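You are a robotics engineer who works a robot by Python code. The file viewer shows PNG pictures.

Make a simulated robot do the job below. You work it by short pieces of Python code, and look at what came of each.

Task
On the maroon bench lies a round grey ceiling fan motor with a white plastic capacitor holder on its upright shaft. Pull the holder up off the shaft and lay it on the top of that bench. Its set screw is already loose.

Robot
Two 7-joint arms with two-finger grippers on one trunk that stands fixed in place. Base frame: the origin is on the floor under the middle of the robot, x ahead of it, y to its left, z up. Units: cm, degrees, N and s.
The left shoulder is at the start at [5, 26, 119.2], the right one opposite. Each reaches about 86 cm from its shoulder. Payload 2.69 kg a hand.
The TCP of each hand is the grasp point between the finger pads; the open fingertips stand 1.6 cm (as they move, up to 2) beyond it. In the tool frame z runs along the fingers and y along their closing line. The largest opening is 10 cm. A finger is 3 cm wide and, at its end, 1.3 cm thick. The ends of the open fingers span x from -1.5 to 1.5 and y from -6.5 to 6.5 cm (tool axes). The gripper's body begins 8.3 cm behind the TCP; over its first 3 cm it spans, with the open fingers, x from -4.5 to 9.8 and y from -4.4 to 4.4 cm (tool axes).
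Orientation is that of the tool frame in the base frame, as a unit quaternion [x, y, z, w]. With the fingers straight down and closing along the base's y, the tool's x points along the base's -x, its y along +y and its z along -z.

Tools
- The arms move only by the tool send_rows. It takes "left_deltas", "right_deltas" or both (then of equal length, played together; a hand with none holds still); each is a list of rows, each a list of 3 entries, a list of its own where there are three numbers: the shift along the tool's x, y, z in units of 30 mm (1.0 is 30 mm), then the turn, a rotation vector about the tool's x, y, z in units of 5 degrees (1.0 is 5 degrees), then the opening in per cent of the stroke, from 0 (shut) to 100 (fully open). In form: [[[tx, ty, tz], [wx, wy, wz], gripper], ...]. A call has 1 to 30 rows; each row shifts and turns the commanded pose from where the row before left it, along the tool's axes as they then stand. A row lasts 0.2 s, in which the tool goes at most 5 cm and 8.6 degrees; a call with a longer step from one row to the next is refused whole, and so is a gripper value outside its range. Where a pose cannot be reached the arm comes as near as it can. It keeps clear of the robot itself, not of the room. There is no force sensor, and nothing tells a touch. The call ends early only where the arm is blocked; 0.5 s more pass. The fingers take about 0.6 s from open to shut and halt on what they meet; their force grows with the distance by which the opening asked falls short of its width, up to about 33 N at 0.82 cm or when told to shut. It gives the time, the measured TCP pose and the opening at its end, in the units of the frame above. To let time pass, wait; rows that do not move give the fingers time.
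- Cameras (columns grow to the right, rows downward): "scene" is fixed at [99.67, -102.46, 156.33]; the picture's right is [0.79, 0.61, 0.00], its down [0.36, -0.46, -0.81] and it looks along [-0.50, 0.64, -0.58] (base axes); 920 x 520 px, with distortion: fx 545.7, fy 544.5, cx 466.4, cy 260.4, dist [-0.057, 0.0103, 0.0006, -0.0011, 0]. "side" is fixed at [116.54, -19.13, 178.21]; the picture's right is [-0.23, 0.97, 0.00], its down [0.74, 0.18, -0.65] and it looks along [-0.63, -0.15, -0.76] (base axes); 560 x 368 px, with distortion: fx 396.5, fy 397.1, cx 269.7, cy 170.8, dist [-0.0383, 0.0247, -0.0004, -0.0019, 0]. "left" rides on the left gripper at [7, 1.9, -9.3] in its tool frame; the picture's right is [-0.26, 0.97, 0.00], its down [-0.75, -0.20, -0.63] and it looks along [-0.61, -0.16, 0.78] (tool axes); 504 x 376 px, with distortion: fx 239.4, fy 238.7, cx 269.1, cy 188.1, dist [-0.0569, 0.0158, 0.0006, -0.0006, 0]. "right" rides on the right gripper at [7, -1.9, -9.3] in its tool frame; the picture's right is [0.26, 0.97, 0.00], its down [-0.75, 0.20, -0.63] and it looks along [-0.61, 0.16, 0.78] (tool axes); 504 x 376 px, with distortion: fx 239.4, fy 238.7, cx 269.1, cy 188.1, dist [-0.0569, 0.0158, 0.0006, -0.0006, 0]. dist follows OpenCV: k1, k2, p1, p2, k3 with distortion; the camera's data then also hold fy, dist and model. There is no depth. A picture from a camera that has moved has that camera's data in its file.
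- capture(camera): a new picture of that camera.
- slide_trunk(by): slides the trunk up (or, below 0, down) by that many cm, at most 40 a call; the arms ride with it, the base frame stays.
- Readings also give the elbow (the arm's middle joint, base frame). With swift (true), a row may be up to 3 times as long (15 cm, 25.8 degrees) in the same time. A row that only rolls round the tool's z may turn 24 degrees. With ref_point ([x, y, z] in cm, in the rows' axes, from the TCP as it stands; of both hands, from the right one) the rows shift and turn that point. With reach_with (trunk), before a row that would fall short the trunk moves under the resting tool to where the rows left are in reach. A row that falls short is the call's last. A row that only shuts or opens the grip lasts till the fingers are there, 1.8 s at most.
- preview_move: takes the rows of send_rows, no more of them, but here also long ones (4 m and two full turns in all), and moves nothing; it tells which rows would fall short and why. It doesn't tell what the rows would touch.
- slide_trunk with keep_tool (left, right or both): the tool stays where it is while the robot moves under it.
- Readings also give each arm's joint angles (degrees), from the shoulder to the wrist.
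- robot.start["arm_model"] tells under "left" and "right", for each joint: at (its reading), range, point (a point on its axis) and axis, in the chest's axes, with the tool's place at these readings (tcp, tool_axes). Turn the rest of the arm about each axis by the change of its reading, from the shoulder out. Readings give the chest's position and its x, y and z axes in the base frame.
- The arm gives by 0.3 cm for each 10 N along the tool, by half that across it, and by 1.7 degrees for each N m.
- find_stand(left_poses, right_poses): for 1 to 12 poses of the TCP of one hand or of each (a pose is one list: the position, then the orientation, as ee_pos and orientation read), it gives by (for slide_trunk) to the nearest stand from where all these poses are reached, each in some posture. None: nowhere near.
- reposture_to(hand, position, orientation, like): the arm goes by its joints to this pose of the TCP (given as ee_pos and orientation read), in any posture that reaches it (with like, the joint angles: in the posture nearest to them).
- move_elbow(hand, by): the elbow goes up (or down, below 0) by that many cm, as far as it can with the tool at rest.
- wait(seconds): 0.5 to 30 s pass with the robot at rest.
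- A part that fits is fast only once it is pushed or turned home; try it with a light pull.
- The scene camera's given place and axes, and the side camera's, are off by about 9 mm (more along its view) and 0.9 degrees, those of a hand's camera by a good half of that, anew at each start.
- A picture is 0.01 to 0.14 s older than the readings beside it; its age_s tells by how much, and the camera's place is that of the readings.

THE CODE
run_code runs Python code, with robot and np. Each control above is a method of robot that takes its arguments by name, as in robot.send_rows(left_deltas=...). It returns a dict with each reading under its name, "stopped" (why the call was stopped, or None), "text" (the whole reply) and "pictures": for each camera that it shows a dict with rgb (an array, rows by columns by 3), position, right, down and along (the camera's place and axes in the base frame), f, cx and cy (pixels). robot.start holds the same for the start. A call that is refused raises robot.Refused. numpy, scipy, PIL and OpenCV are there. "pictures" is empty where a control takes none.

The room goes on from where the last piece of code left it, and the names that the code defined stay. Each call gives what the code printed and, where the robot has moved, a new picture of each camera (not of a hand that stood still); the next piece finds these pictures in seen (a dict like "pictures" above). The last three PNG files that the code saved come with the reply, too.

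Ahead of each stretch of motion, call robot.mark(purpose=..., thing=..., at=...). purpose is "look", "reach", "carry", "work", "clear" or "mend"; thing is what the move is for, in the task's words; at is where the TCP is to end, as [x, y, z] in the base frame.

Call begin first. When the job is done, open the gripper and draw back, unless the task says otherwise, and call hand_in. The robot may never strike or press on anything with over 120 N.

Request:
begin()

```text
The code runs in /workdir/runs/start0.
time: 0.0
left_ee_pos: [37.57, -3.69, 122.15]
left_orientation: [-0.001, 1.0, 0.0, 0.0]
left_gripper_width: 10.03
left_joint angles: [120.7, 6.1, -84.0, 87.3, -59.5, 99.6, -94.5]
left_elbow: [33.41, 27.57, 136.26]
right_ee_pos: [19.98, -23.53, 125.05]
right_orientation: [0.002, 1.0, 0.0, 0.0]
right_gripper_width: 10.0
right_joint angles: [-7.0, 123.2, 64.8, 131.6, -28.1, 99.2, -110.1]
right_elbow: [8.06, -52.53, 138.57]
trunk travel left (down, up): [-25.0, 7.3]
chest position: [-0.02, 0.05, 119.24]
chest axes: [[1.0, -0.0002, 0.0], [0.0002, 1.0, 0.0], [0.0, 0.0, 1.0]]
at 0 s; pictures: scene, right, left, side
```

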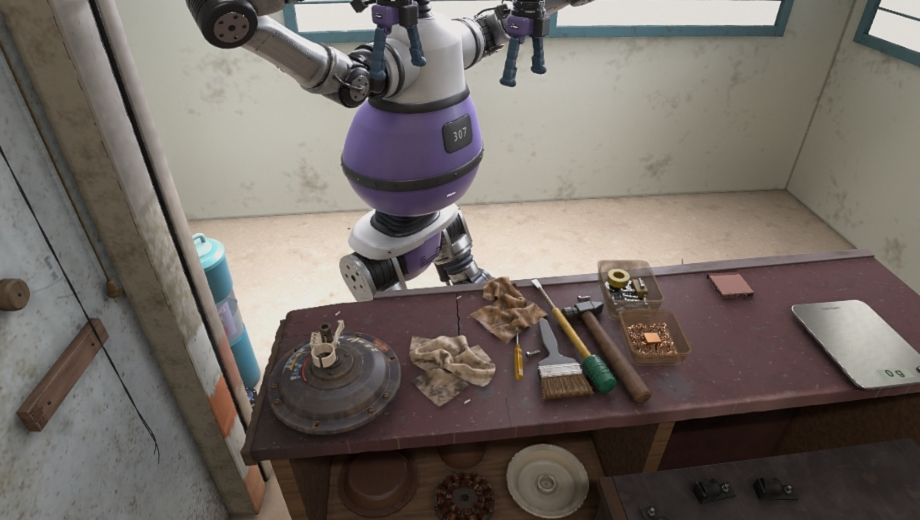

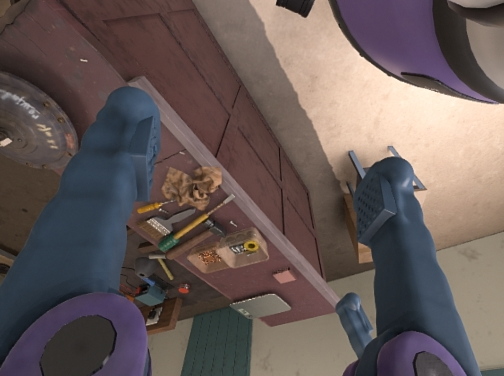

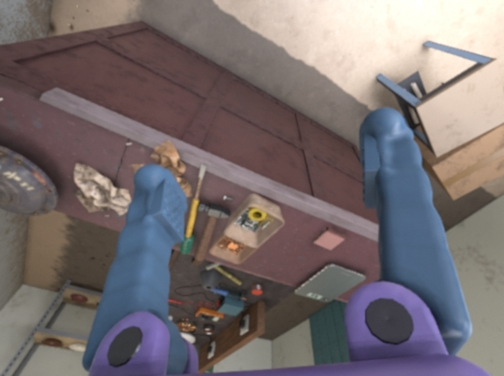

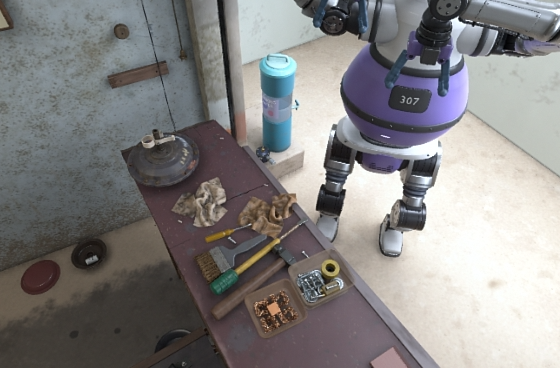

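```python
import cv2, numpy as np
from PIL import Image
S=robot.start
print(S.keys())
for k,p in S['pictures'].items():
    print(k,{a:(b if a!='rgb' else b.shape) for a,b in p.items()})
print(S['arm_model'])
def crop(p,x0,y0,x1,y1,s,name):
    im=Image.fromarray(p['rgb'][y0:y1,x0:x1]).resize(((x1-x0)*s,(y1-y0)*s),Image.BICUBIC)
    im.save(name)
crop(S['pictures']['scene'],260,295,420,445,6,'a.png')
crop(S['pictures']['side'],110,105,220,200,9,'b.png')
```

```text
dict_keys(['stopped', 'text', 'time', 'left_ee_pos', 'left_orientation', 'left_gripper_width', 'left_joint angles', 'left_elbow', 'right_ee_pos', 'right_orientation', 'right_gripper_width', 'right_joint angles', 'right_elbow', 'trunk travel left (down, up)', 'chest position', 'chest axes', 'pictures', 'arm_model'])
scene {'position': array([  99.67, -102.46,  156.33]), 'right': array([0.7886, 0.6149, 0.    ]), 'down': array([ 0.358 , -0.4591, -0.8131]), 'along': array([-0.4999,  0.6412, -0.5822]), 'f': 545.7, 'cx': 466.4, 'cy': 260.4, 'fy': 544.5, 'dist': array([-0.057 ,  0.0103,  0.0006, -0.0011,  0.    ]), 'model': 'radial', 'age_s': 0.021, 'rgb': (520, 920, 3)}
right {'position': array([ 12.86, -25.3 , 134.22]), 'right': array([-0.2547,  0.967 ,  0.0012]), 'down': array([0.7504, 0.1968, 0.6311]), 'along': array([ 0.61  ,  0.1616, -0.7757]), 'f': 239.4, 'cx': 269.1, 'cy': 188.1, 'fy': 238.7, 'dist': array([-0.0569,  0.0158,  0.0006, -0.0006,  0.    ]), 'model': 'radial', 'age_s': 0.039, 'rgb': (376, 504, 3)}
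left {'position': array([ 30.46,  -1.75, 131.36]), 'right': array([ 0.258 ,  0.9661, -0.0012]), 'down': array([ 0.7508, -0.1997,  0.6295]), 'along': array([ 0.6081, -0.1634, -0.7769]), 'f': 239.4, 'cx': 269.1, 'cy': 188.1, 'fy': 238.7, 'dist': array([-0.0569,  0.0158,  0.0006, -0.0006,  0.    ]), 'model': 'radial', 'age_s': 0.037, 'rgb': (376, 504, 3)}
side {'position': array([116.54, -19.13, 178.21]), 'right': array([-0.2322,  0.9727,  0.    ]), 'down': array([ 0.7427,  0.1773, -0.6457]), 'along': array([-0.6281, -0.1499, -0.7636]), 'f': 396.5, 'cx': 269.7, 'cy': 170.8, 'fy': 397.1, 'dist': array([-0.0383,  0.0247, -0.0004, -0.0019,  0.    ]), 'model': 'radial', 'age_s': 0.034, 'rgb': (368, 560, 3)}
{'left': {'at': [120.72, 6.12, -84.0, 87.28, -59.49, 99.64, -94.53], 'range': [[-66.0, 170.0], [-23.0, 147.0], [-147.0, 147.0], [2.0, 144.0], [-164.0, 164.0], [-115.0, 115.0], [-172.0, 172.0]], 'point': [[5.0, 19.14, 0.0], [5.0, 26.0, 0.0], [13.46, 27.06, 5.03], [33.28, 27.54, 17.05], [35.79, 17.78, 19.77], [37.49, -3.6, 23.43], [37.49, -3.6, 17.93]], 'axis': [[0.0, -1.0, 0.0], [-0.5109, 0.0, 0.8597], [-0.8548, -0.1066, -0.508], [0.5176, -0.104, -0.8493], [-0.0782, 0.9827, -0.168], [0.9968, 0.0794, 0.0001], [-0.0002, 0.0006, 1.0]], 'slides': [False, False, False, False, False, False, False], 'tcp': [37.49, -3.61, 2.93], 'tool_axes': [[-1.0, -0.0003, -0.0002], [-0.0003, 1.0, -0.0006], [0.0002, -0.0006, -1.0]]}, 'right': {'at': [-6.95, 123.19, 64.75, 131.63, -28.06, 99.18, -110.06], 'range': [[-66.0, 170.0], [-23.0, 147.0], [-147.0, 147.0], [2.0, 144.0], [-164.0, 164.0], [-115.0, 115.0], [-172.0, 172.0]], 'point': [[5.0, -19.14, 0.0], [5.0, -26.0, 0.0], [5.66, -34.29, 5.38], [8.22, -52.63, 19.33], [12.49, -43.74, 22.73], [19.91, -23.59, 26.26], [19.92, -23.58, 20.76]], 'axis':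 [[0.0, -1.0, 0.0], [-0.9926, 0.0, 0.1211], [0.0663, -0.8369, 0.5433], [-0.8546, 0.2335, 0.4638], [0.3409, 0.926, 0.162], [-0.9384, 0.3455, -0.0004], [0.0013, 0.0022, -1.0]], 'slides': [False, False, False, False, False, False, False], 'tcp': [19.94, -23.54, 5.76], 'tool_axes': [[-1.0, 0.0028, -0.0012], [0.0028, 1.0, 0.0022], [0.0013, 0.0022, -1.0]]}}
at 0 s; pictures: a.png, b.png
```

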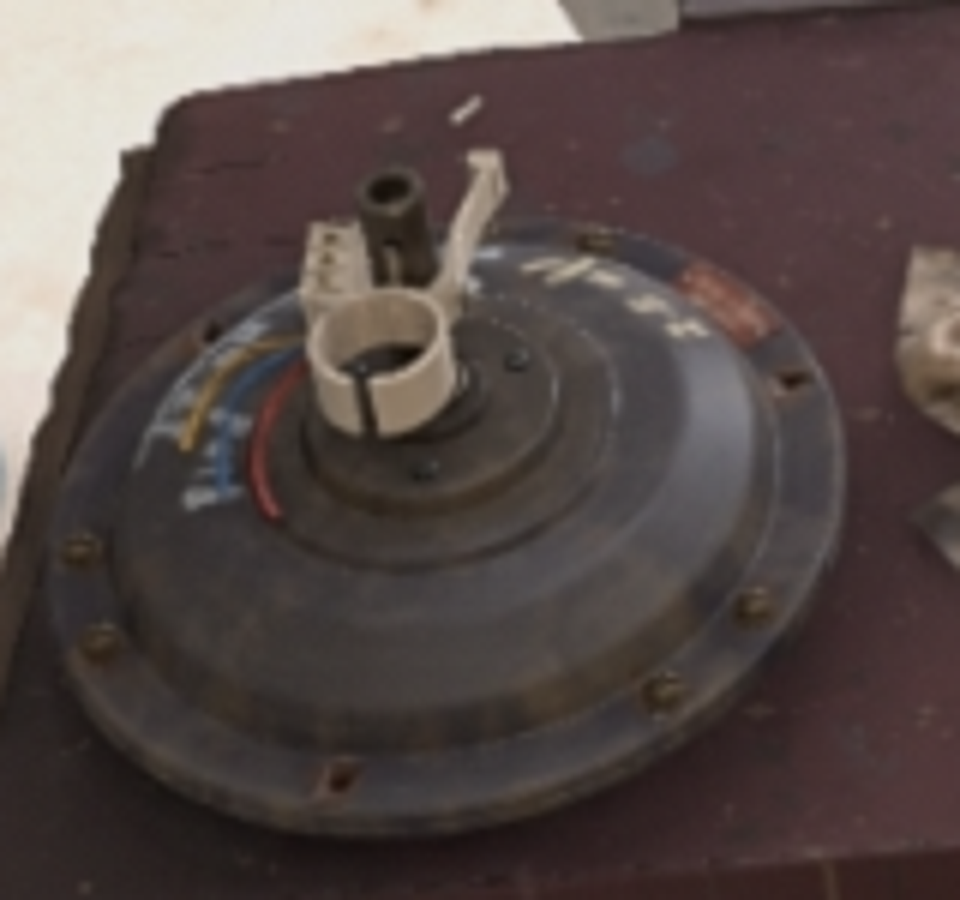

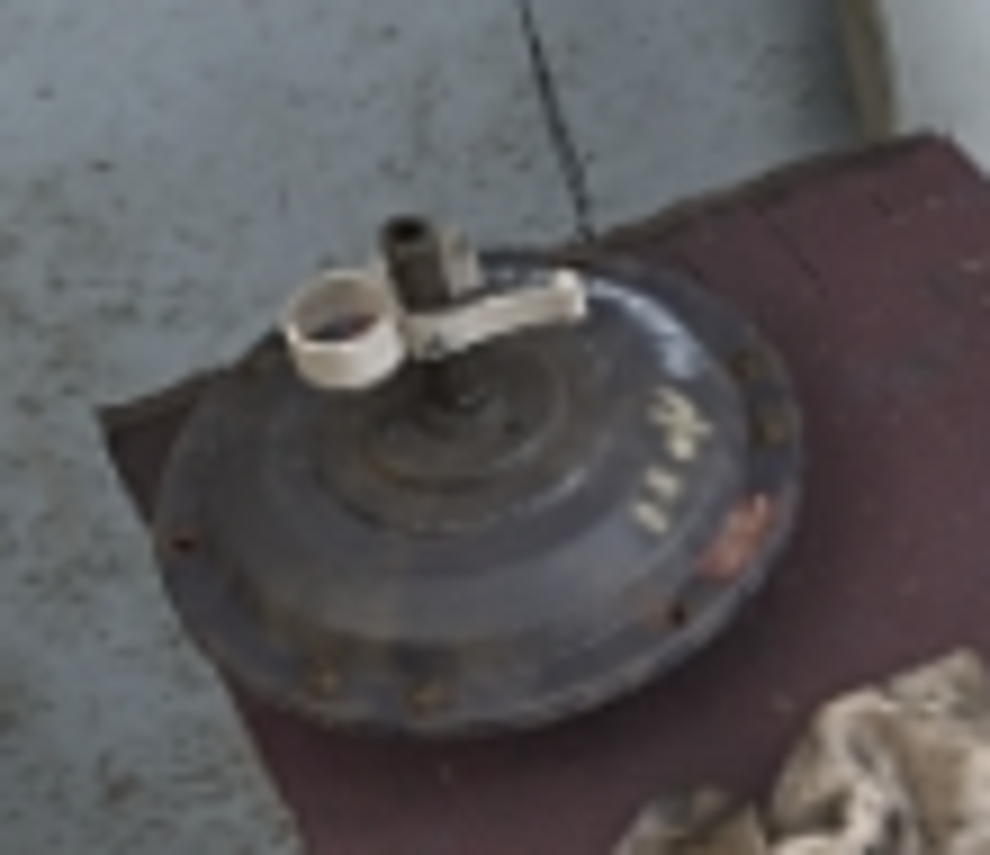

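```python
def K(p): return np.array([[p['f'],0,p['cx']],[0,p['fy'],p['cy']],[0,0,1.]])
def Rm(p): return np.array([p['right'],p['down'],p['along']]).T
def ray(p,u,v):
    x=cv2.undistortPoints(np.array([[[u,v]]],float),K(p),np.array(p['dist'],float))[0,0]
    d=Rm(p)@np.array([x[0],x[1],1]);return np.array(p['position']),d/np.linalg.norm(d)
def proj(p,P):
    P=np.atleast_2d(np.array(P,float)); c=(P-p['position'])@Rm(p)
    return cv2.projectPoints(c,np.zeros(3),np.zeros(3),K(p),np.array(p['dist'],float))[0][:,0]
def tri(*obs):
    A=np.zeros((3,3));b=np.zeros(3);rs=[ray(*o) for o in obs]
    for o,d in rs:
        M=np.eye(3)-np.outer(d,d);A+=M;b+=M@o
    X=np.linalg.solve(A,b)
    return X.round(2),[round(float(np.linalg.norm(np.cross(X-o,d))),2) for o,d in rs]
def onz(p,u,v,z):
    o,d=ray(p,u,v);return (o+d*(z-o[2])/d[2]).round(2)
sc=S['pictures']['scene'];sd=S['pictures']['side'];L0=S['pictures']['left'];R0=S['pictures']['right']
A=lambda x,y:(sc,260+x/6-.5,295+y/6-.5)
B=lambda x,y:(sd,110+x/9-.5,105+y/9-.5)
print('shaft top',tri(A(390,187),B(405,230)))
print('ring top',tri(A(378,332),B(340,310)))
print('lever end',tri(A(485,158),B(565,277)))
print('block',tri(A(333,240),B(458,240)))
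print('hole',tri(A(792,378),B(675,612)))
print('hole',tri(A(340,778),B(183,543)))
print('screw',tri(A(755,605),B(425,690)))
print('screw',tri(A(662,690),B(322,683)))
print('corner',tri((sc,242,452),B(100,410)))
print('corner',tri(A(180,100),B(930,135)))
print('screwdriver',tri((sc,519,378),(sd,207,239)))
print('tape',tri((sc,619,274),(sd,330,266)))
crop(sc,230,260,560,480,4,'a.png')
crop(sd,110,105,330,290,5,'b.png')
crop(R0,0,0,250,260,4,'c.png')
```

```text
shaft top (array([ 46.82, -68.49, 101.99]), [0.07, 0.07])
ring top (array([ 48.31, -70.58,  99.54]), [0.11, 0.11])
lever end (array([ 45.15, -64.47,  99.22]), [0.03, 0.03])
block (array([ 44.03, -68.68,  98.8 ]), [0.01, 0.01])
hole (array([ 50.97, -59.92,  91.04]), [0.13, 0.13])
hole (array([ 52.01, -76.48,  91.25]), [0.21, 0.21])
screw (array([ 55.9 , -66.32,  91.14]), [0.11, 0.11])
screw (array([ 56.14, -69.7 ,  91.06]), [0.27, 0.27])
corner (array([ 44.02, -84.92,  86.97]), [0.06, 0.06])
corner (array([ 24.15, -60.87,  87.42]), [0.13, 0.13])
screwdriver (array([ 68.17, -47.61,  87.11]), [0.08, 0.08])
tape (array([ 70.41, -15.19,  90.8 ]), [0.01, 0.01])
at 0 s; pictures: a.png, b.png, c.png
```

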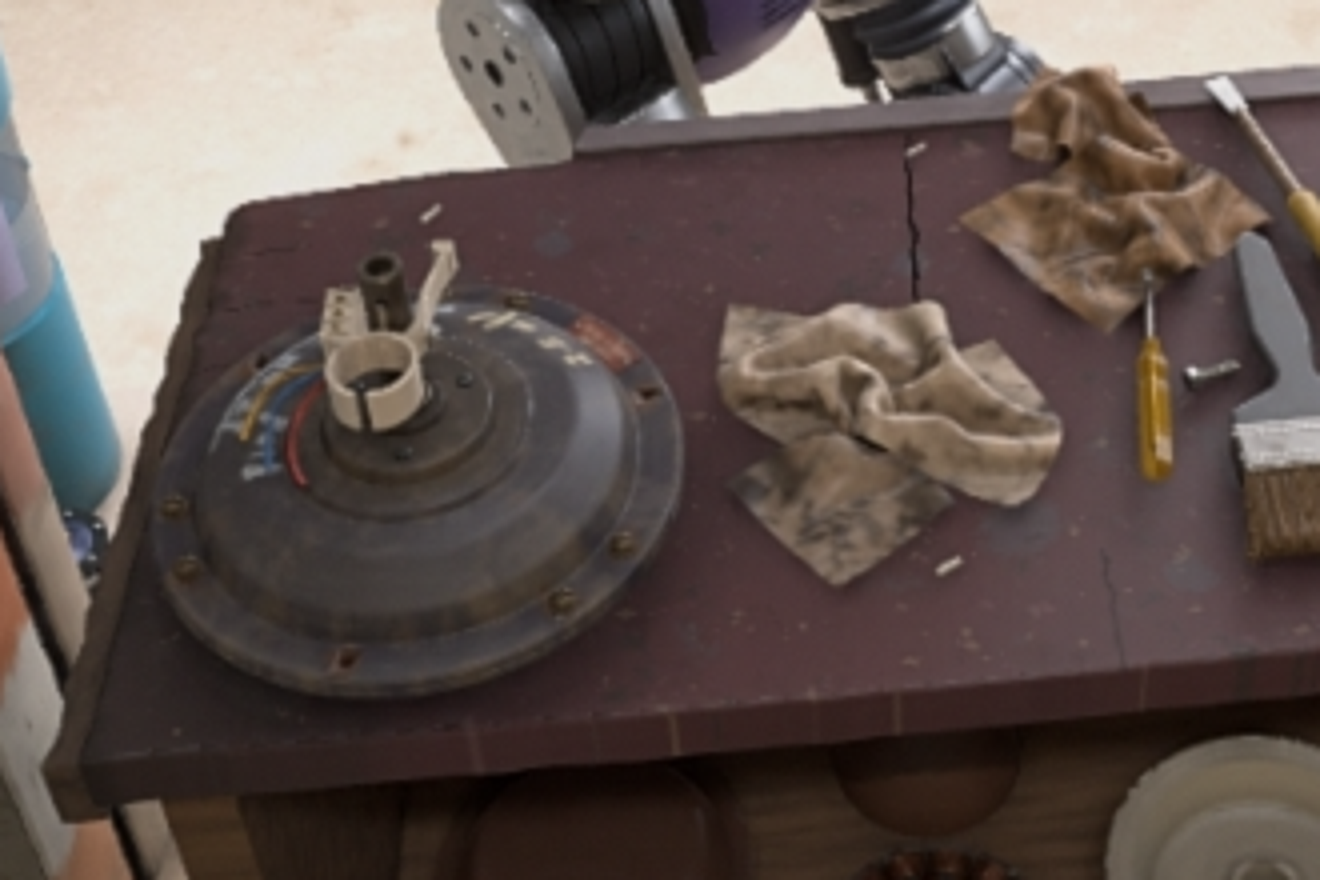

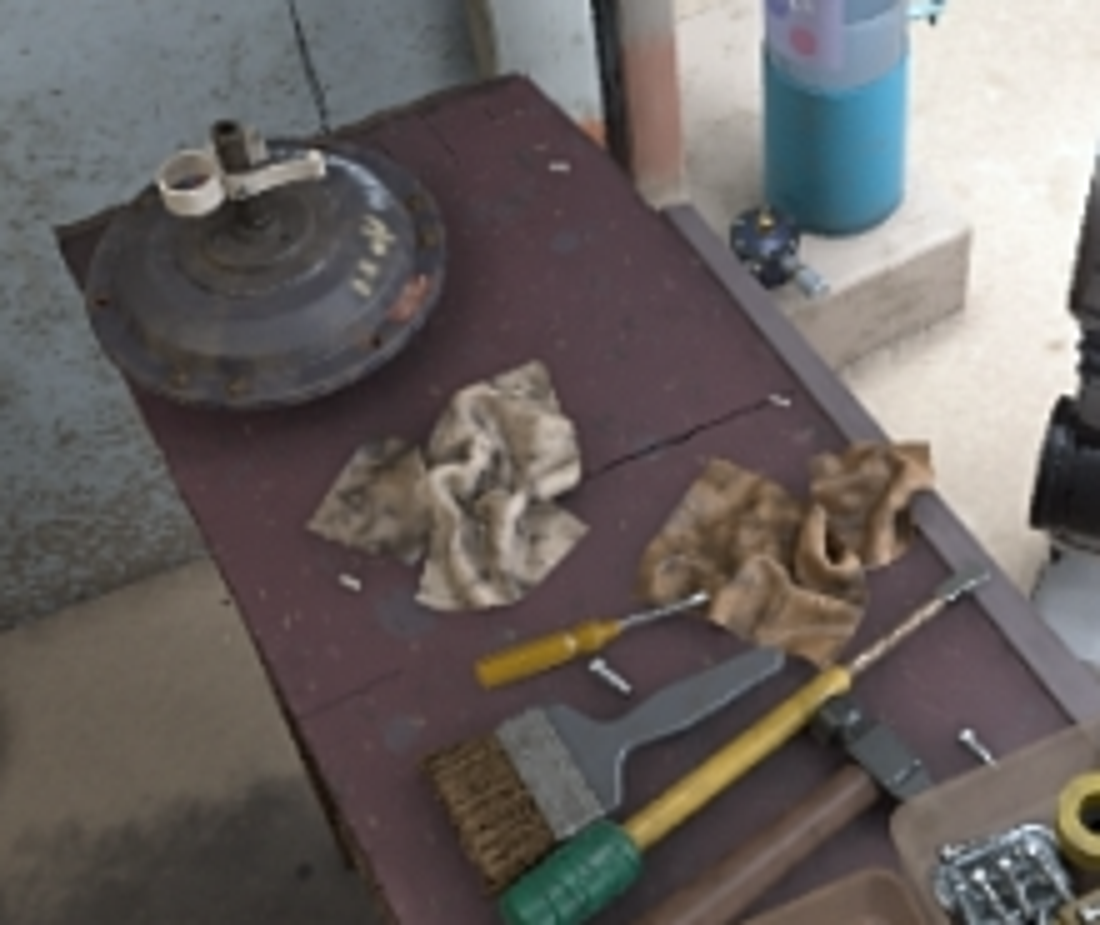

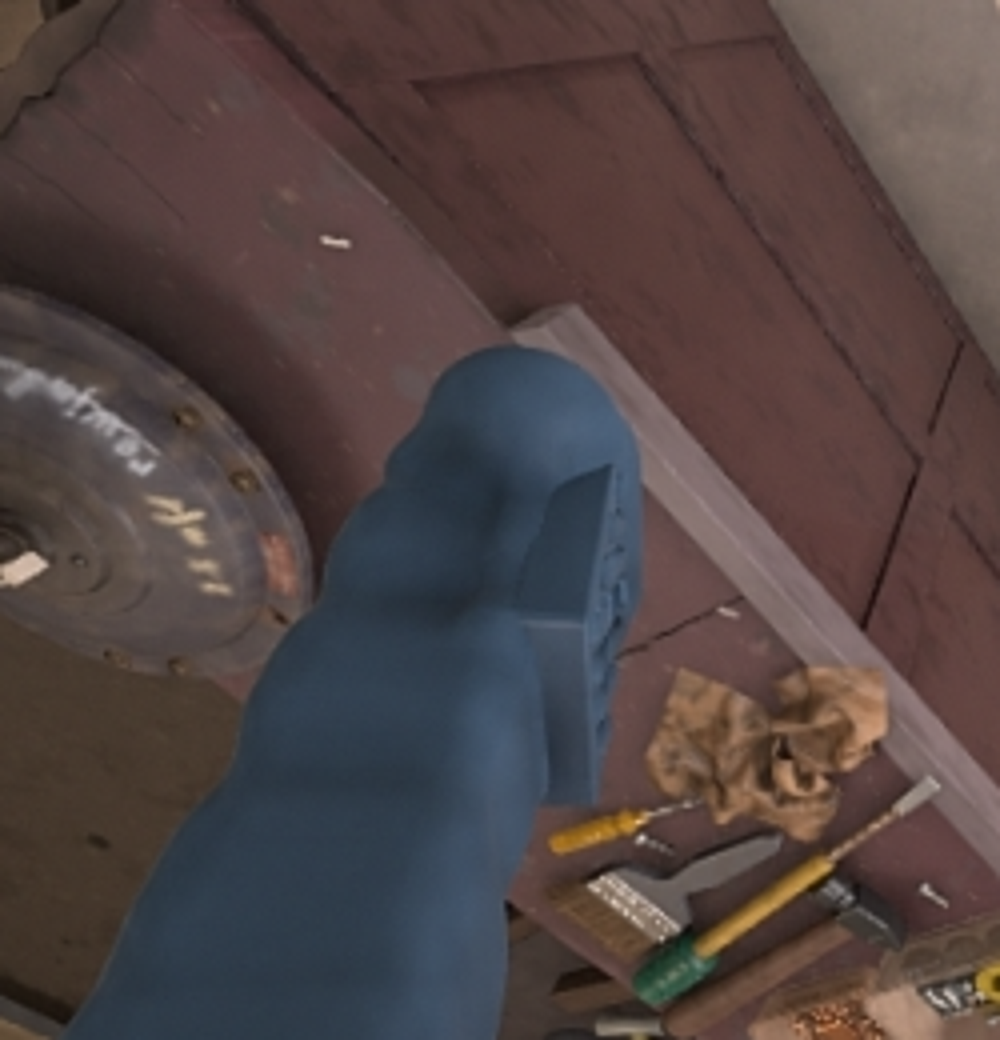

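```python
C=lambda x,y:(sc,230+x/4-.5,260+y/4-.5)
D=lambda x,y:(sd,110+x/5-.5,105+y/5-.5)
E=lambda x,y:(R0,x/4-.5,y/4-.5)
print('chip1',tri(C(431,213),D(559,166)),tri(C(431,213),D(559,166),E(336,241)))
print('chip2',tri(C(917,150),D(780,400)),tri(C(917,150),D(780,400),E(728,611)))
print('chip3',tri(C(948,566),D(349,582)))
print('strip end',tri(C(578,150),D(663,210)))
print('rag1 corner',onz(*C(730,305),87),onz(*D(535,362),87))
print('rag2 corner',onz(*C(962,218),87),onz(*D(718,460),87))
print('disc wall',tri((sc,14,294),(sd,121,31)))
print('plank',tri((sc,99,330),(sd,165,68)),tri((sc,32,420),(sd,109,82)))
print('knob',tri((sc,113,288),(sd,184,56)))
crop(sc,0,0,330,520,2,'a.png')
crop(sd,60,0,330,200,4,'b.png')
crop(sc,295,310,355,380,14,'c.png')
```

```text
chip1 (array([ 31.71, -55.43,  87.38]), [0.11, 0.11]) (array([ 30.32, -55.61,  86.35]), [0.91, 0.53, 0.93])
chip2 (array([ 46.79, -37.02,  87.01]), [0.09, 0.09]) (array([ 46.01, -37.16,  86.22]), [0.77, 0.24, 0.8])
chip3 (array([ 64.36, -56.87,  87.02]), [0.23, 0.23])
strip end (array([ 33.95, -47.8 ,  87.45]), [0.14, 0.14])
rag1 corner [ 46.89 -50.95  87.  ] [ 47.5  -51.87  87.  ]
rag2 corner [ 51.57 -39.64  87.  ] [ 51.95 -39.42  87.  ]
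disc wall (array([ 10.09, -95.91, 107.24]), [0.11, 0.11])
plank (array([  2.63, -87.09,  89.08]), [0.18, 0.18]) (array([  16.34, -102.87,   89.88]), [0.1, 0.1])
knob (array([ -2.48, -80.89,  92.27]), [0.43, 0.43])
at 0 s; pictures: a.png, b.png, c.png
```

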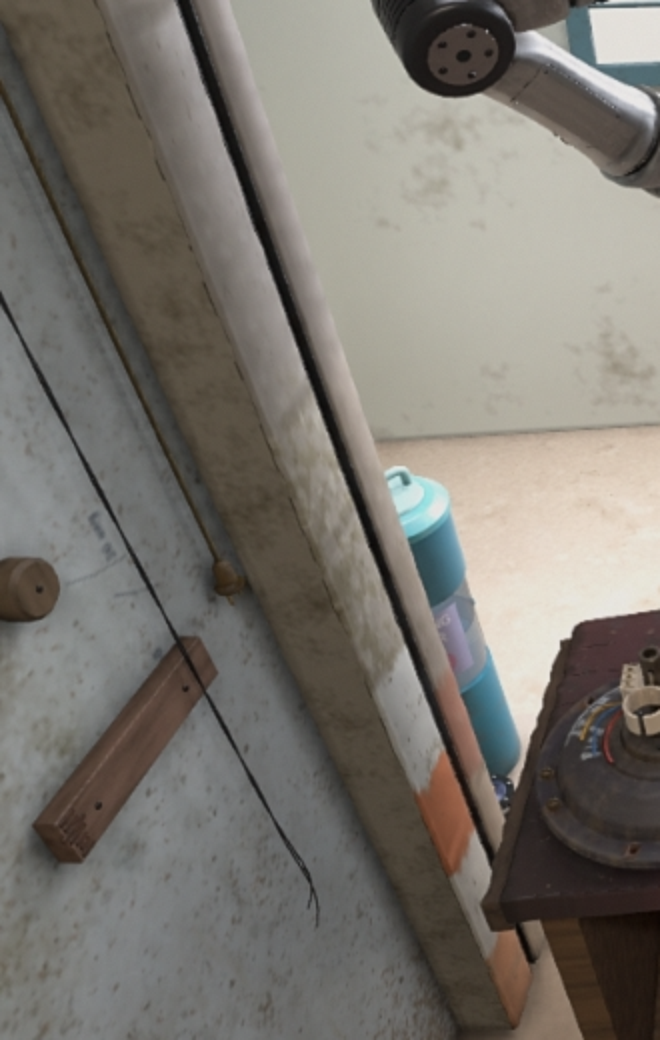

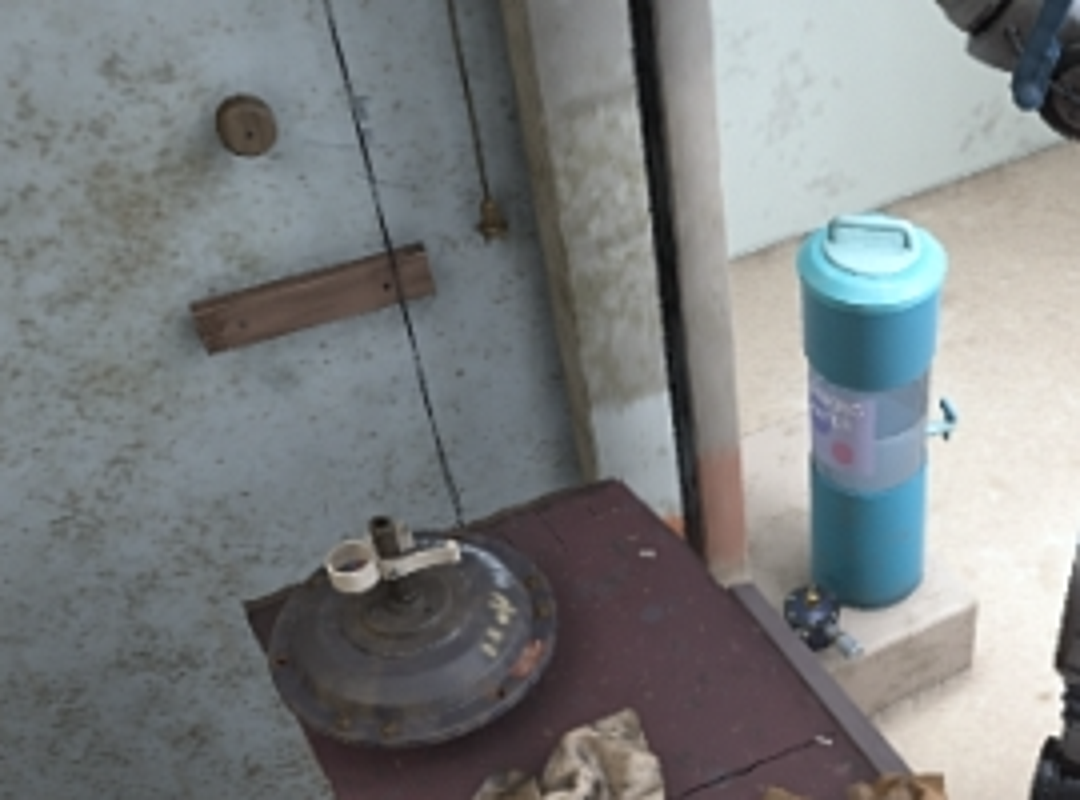

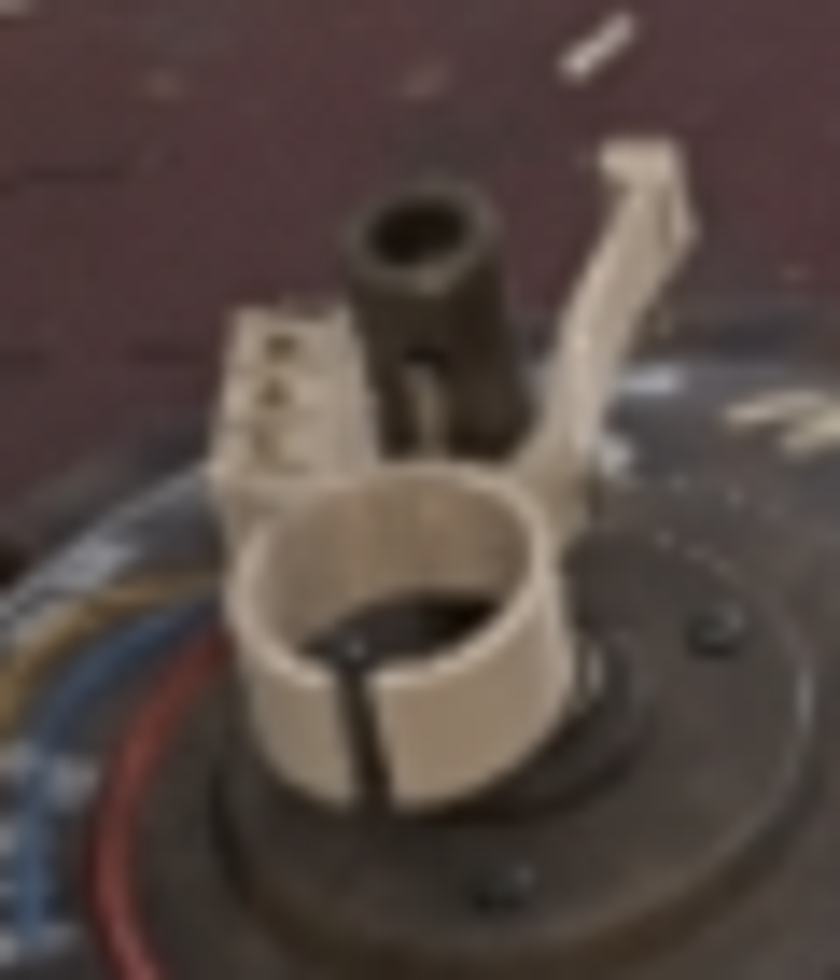

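```python
from scipy.spatial.transform import Rotation as Rot, Slerp
F=lambda x,y:(sc,x/2-.5,y/2-.5)
G=lambda x,y:(sd,60+x/4-.5,y/4-.5)
print('pillar',tri(F(443,753),G(683,515)),tri(F(437,688),G(697,458)),tri(F(453,678),G(738,450)),tri(F(372,688),G(590,410)),tri(F(405,650),G(665,388)))
st=dict(S)
def pose(st): return np.array(st['right_ee_pos'],float),Rot.from_quat(st['right_orientation'])
def down_R(yaw_y):  # yaw_y: heading of the tool's y in the base frame
    a=np.radians(yaw_y);y=np.array([np.cos(a),np.sin(a),0]);z=np.array([0,0,-1.]);return Rot.from_matrix(np.array([np.cross(y,z),y,z]).T)
def rows_from(p0,r0,poses,grips):
    rows=[]
    for (p,r),g in zip(poses,grips):
        t=r0.inv().apply(p-p0)/3.0; w=np.degrees((r0.inv()*r).as_rotvec())/5
        rows.append([t.tolist(),w.tolist(),float(g)]);p0,r0=p,r
    return rows
def ease(n): 
    s=np.arange(1,n+1)/n; return 0.5*s+0.5*(3*s**2-2*s**3)
def line(p0,r0,p1,r1,n,g0,g1=None,via=None):
    s=ease(n);sl=Slerp([0,1],Rot.concatenate([r0,r1]))
    if g1 is None:g1=g0
    ps=[(p0+(p1-p0)*k if via is None else (1-k)**2*p0+2*k*(1-k)*np.array(via)+k*k*p1,sl(min(k,1.0))) for k in s]
    return rows_from(p0,r0,ps,[g0+(g1-g0)*k for k in s])
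p0,r0=pose(st)
p1=np.array([45.8,-67.6,110.]);r1=down_R(38)
rows=line(p0,r0,p1,r1,16,100)
pv=robot.preview_move(right_deltas=rows);print(pv['text'])
print(robot.find_stand(right_poses=[[46.8,-68.5,98.5]+list(r1.as_quat()),[46.8,-68.5,110]+list(r1.as_quat()),[40,-52,88.7]+list(r1.as_quat())])['text'])
```

```text
pillar (array([ -6.37, -66.82,  53.61]), [0.05, 0.05]) (array([ -6.6 , -64.55,  62.79]), [0.32, 0.32]) (array([-10.3 , -61.16,  60.51]), [0.39, 0.39]) (array([ -0.22, -73.27,  73.16]), [0.44, 0.44]) (array([ -5.44, -67.05,  72.12]), [0.28, 0.28])
every row is in reach
by: 0.0
at 0 s; pictures: scene, side
```

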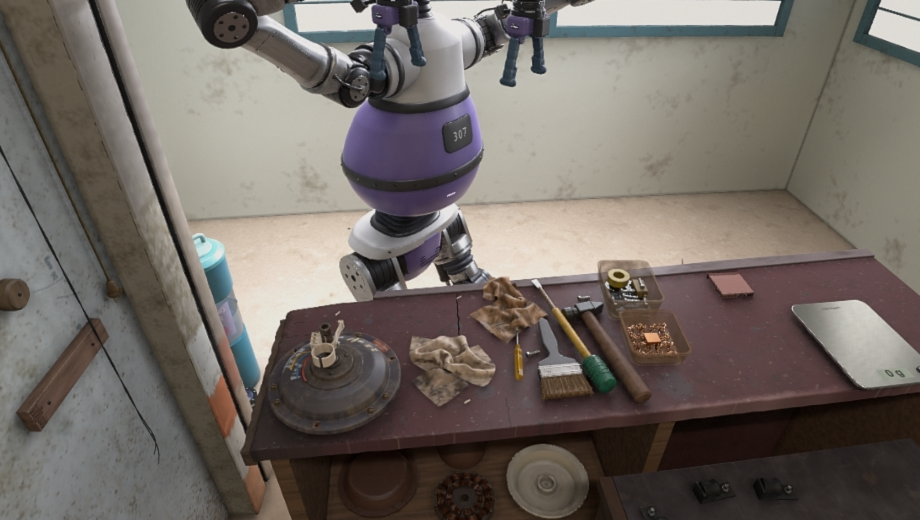

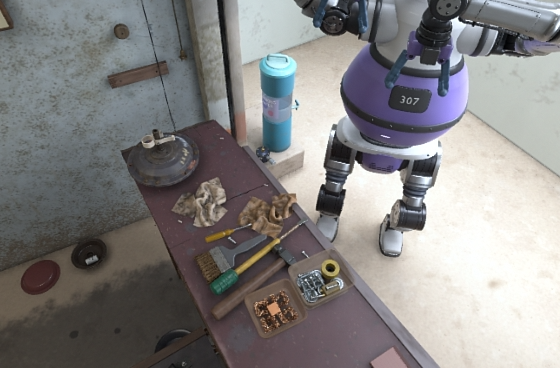

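```python
p1=np.array([46.3,-68.2,108.5]);r1=down_R(36)
rows=line(p0,r0,p1,r1,16,100,80,via=[36,-50,120])
print(max(np.linalg.norm(r[0])*3 for r in rows),robot.preview_move(right_deltas=rows)['text'])
robot.mark(purpose='reach',thing='white plastic capacitor holder',at=p1.tolist())
st=robot.send_rows(right_deltas=rows);print(st['text'])
```

```text
4.2967480956196065 every row is in reach
time: 3.9
left_ee_pos: [37.57, -3.68, 122.16]
left_orientation: [-0.001, 1.0, 0.0, 0.0]
left_gripper_width: 10.03
left_joint angles: [120.7, 6.1, -84.0, 87.3, -59.5, 99.6, -94.5]
left_elbow: [33.41, 27.57, 136.26]
right_ee_pos: [46.14, -68.13, 108.27]
right_orientation: [0.451, 0.892, 0.002, 0.0]
right_gripper_width: 7.95
right_joint angles: [-45.5, 115.0, 34.2, 53.8, -67.8, 89.3, -146.4]
right_elbow: [16.85, -55.47, 128.31]
right joints allow a turn about the tool's z of: [330.0, -20.0]
trunk travel left (down, up): [-25.0, 7.3]
chest position: [-0.02, 0.05, 119.24]
chest axes: [[1.0, 0.0, 0.0], [0.0, 1.0, 0.0], [0.0, 0.0, 1.0]]
at 4 s; pictures: scene, right, side
```

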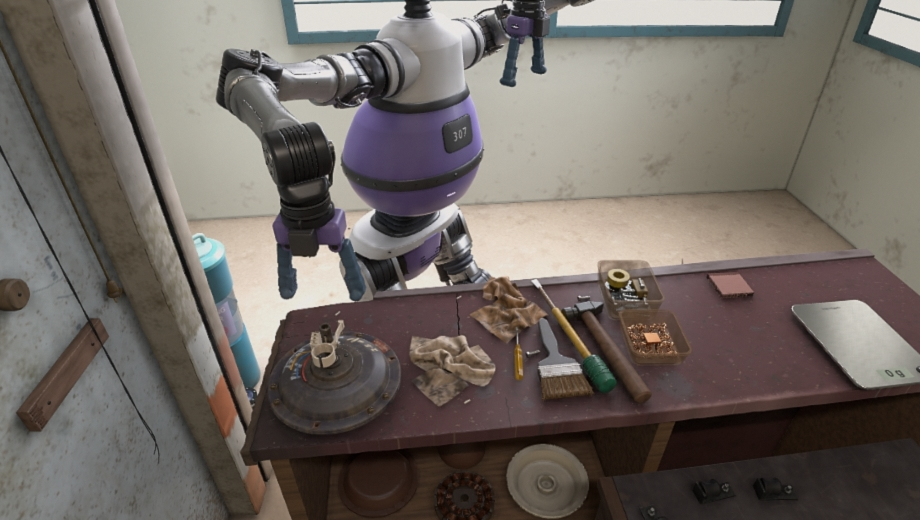

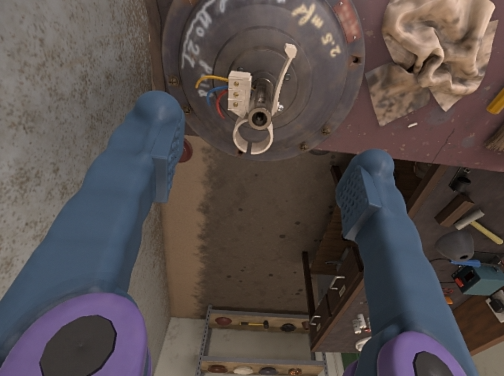

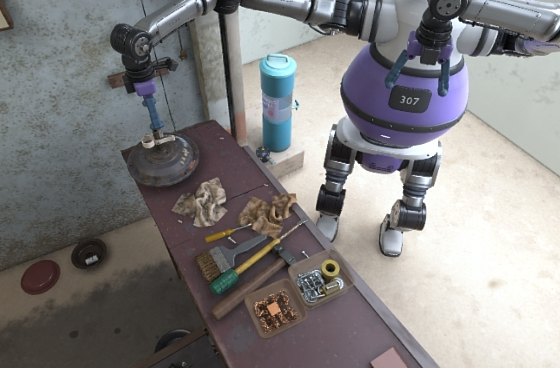

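```python
H1=seen['right'];sc1=seen['scene'];sd1=seen['side'];st1=st
print({a:b for a,b in H1.items() if a!='rgb'})
crop(H1,190,30,320,165,8,'a.png')
crop(sc1,265,230,385,380,7,'b.png')
crop(sd1,125,85,195,165,12,'c.png')
```

```text
{'position': array([ 40.57, -63.58, 117.68]), 'right': array([0.6261, 0.7798, 0.0009]), 'down': array([ 0.6061, -0.4874,  0.6286]), 'along': array([ 0.4905, -0.393 , -0.7778]), 'f': 239.4, 'cx': 269.1, 'cy': 188.1, 'fy': 238.7, 'dist': array([-0.0569,  0.0158,  0.0006, -0.0006,  0.    ]), 'model': 'radial', 'age_s': 0.022}
at 4 s; pictures: a.png, b.png, c.png
```

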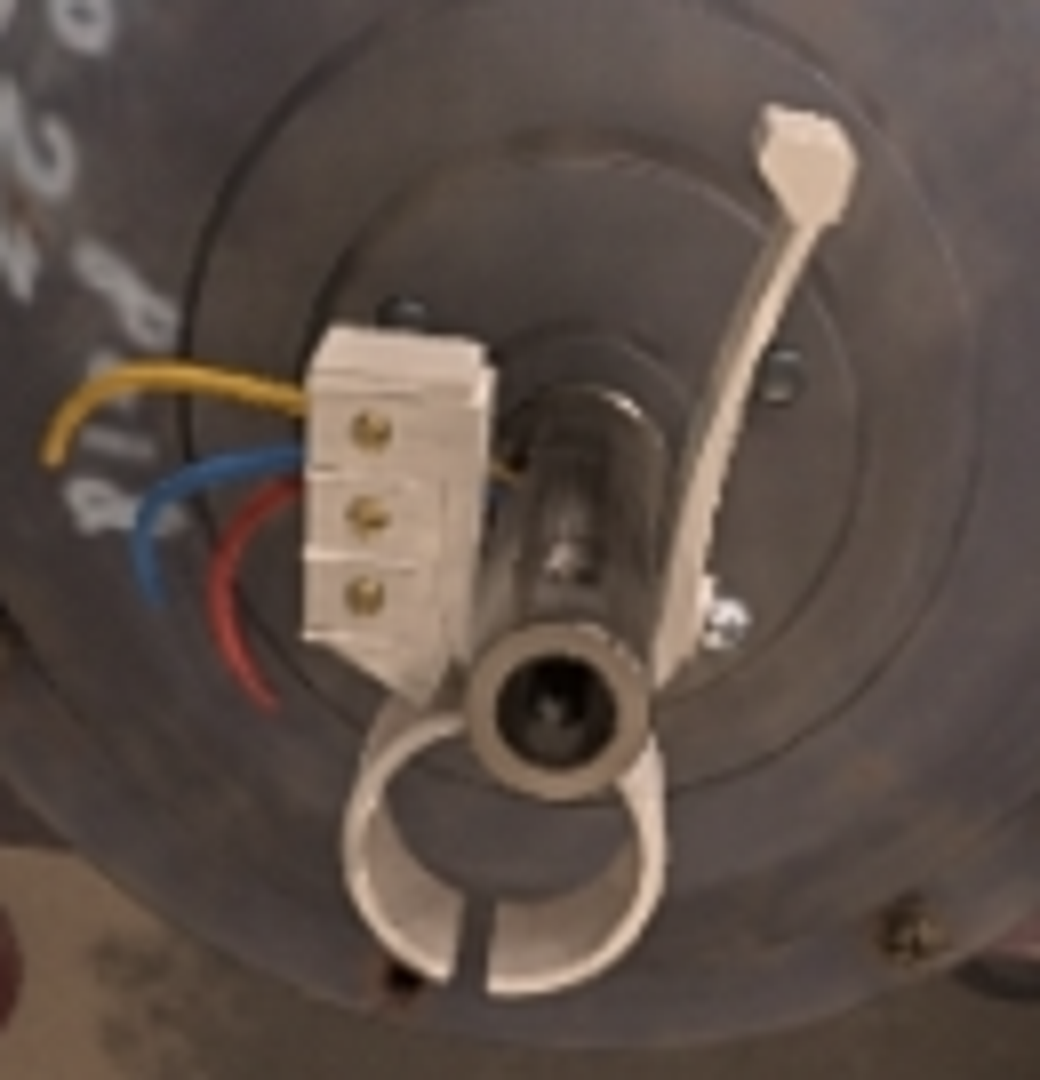

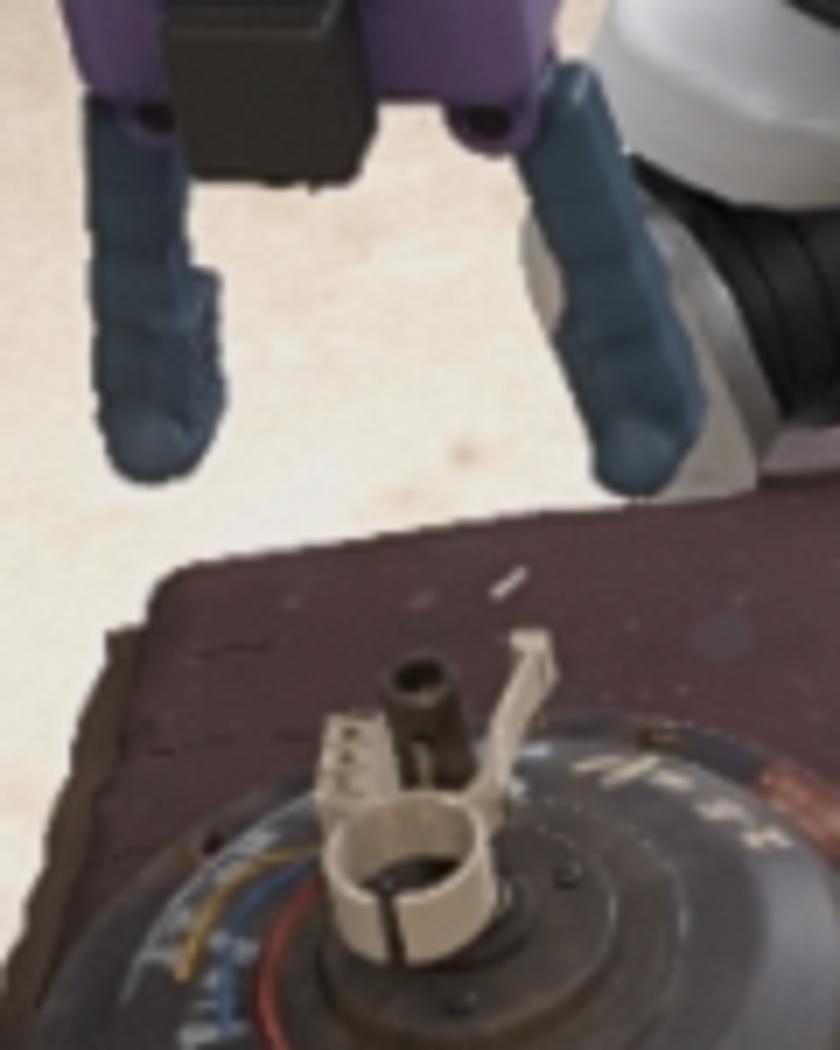

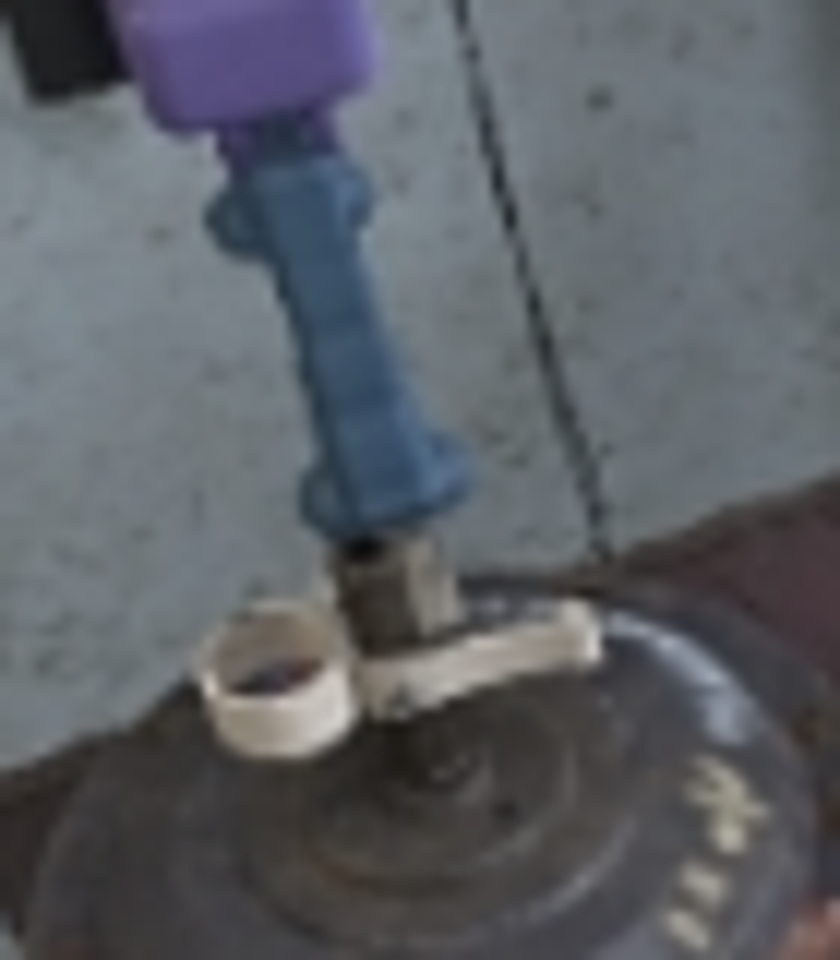

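```python
Hh=lambda x,y:(H1,190+x/8-.5,30+y/8-.5)
I=lambda x,y:(sc,295+x/14-.5,310+y/14-.5)
print('shaft',tri(Hh(557,711),I(420,232),B(405,230)),tri(Hh(557,711),I(420,232)))
print('s1',tri(Hh(371,431),I(282,346)));print('s2',tri(Hh(368,515),I(272,392)));print('s3',tri(Hh(365,596),I(262,437)))
print('yellow end',tri(Hh(50,465),A(188,450)));print('blue end',tri(Hh(155,605),A(226,490)));print('red end',tri(Hh(275,712),A(277,520)))
print('gap top',tri(Hh(470,988),I(355,680)))
crop(H1,140,0,504,180,4,'a.png')
crop(H1,100,70,430,260,4,'b.png')
crop(R0,80,70,430,260,4,'c.png')
```

```text
shaft (array([ 45.95, -68.49, 101.2 ]), [0.46, 0.45, 0.53]) (array([ 45.69, -68.19, 101.08]), [0.32, 0.32])
s1 (array([ 43.2 , -68.58,  98.28]), [0.3, 0.3])
s2 (array([ 43.75, -69.15,  98.34]), [0.29, 0.29])
s3 (array([ 44.31, -69.71,  98.43]), [0.29, 0.29])
yellow end (array([ 41.67, -73.19,  93.35]), [0.38, 0.38])
blue end (array([ 43.67, -73.48,  93.41]), [0.36, 0.36])
red end (array([ 45.62, -73.33,  93.48]), [0.31, 0.31])
gap top (array([ 48.27, -71.73,  98.81]), [0.34, 0.34])
at 4 s; pictures: a.png, b.png, c.png
```

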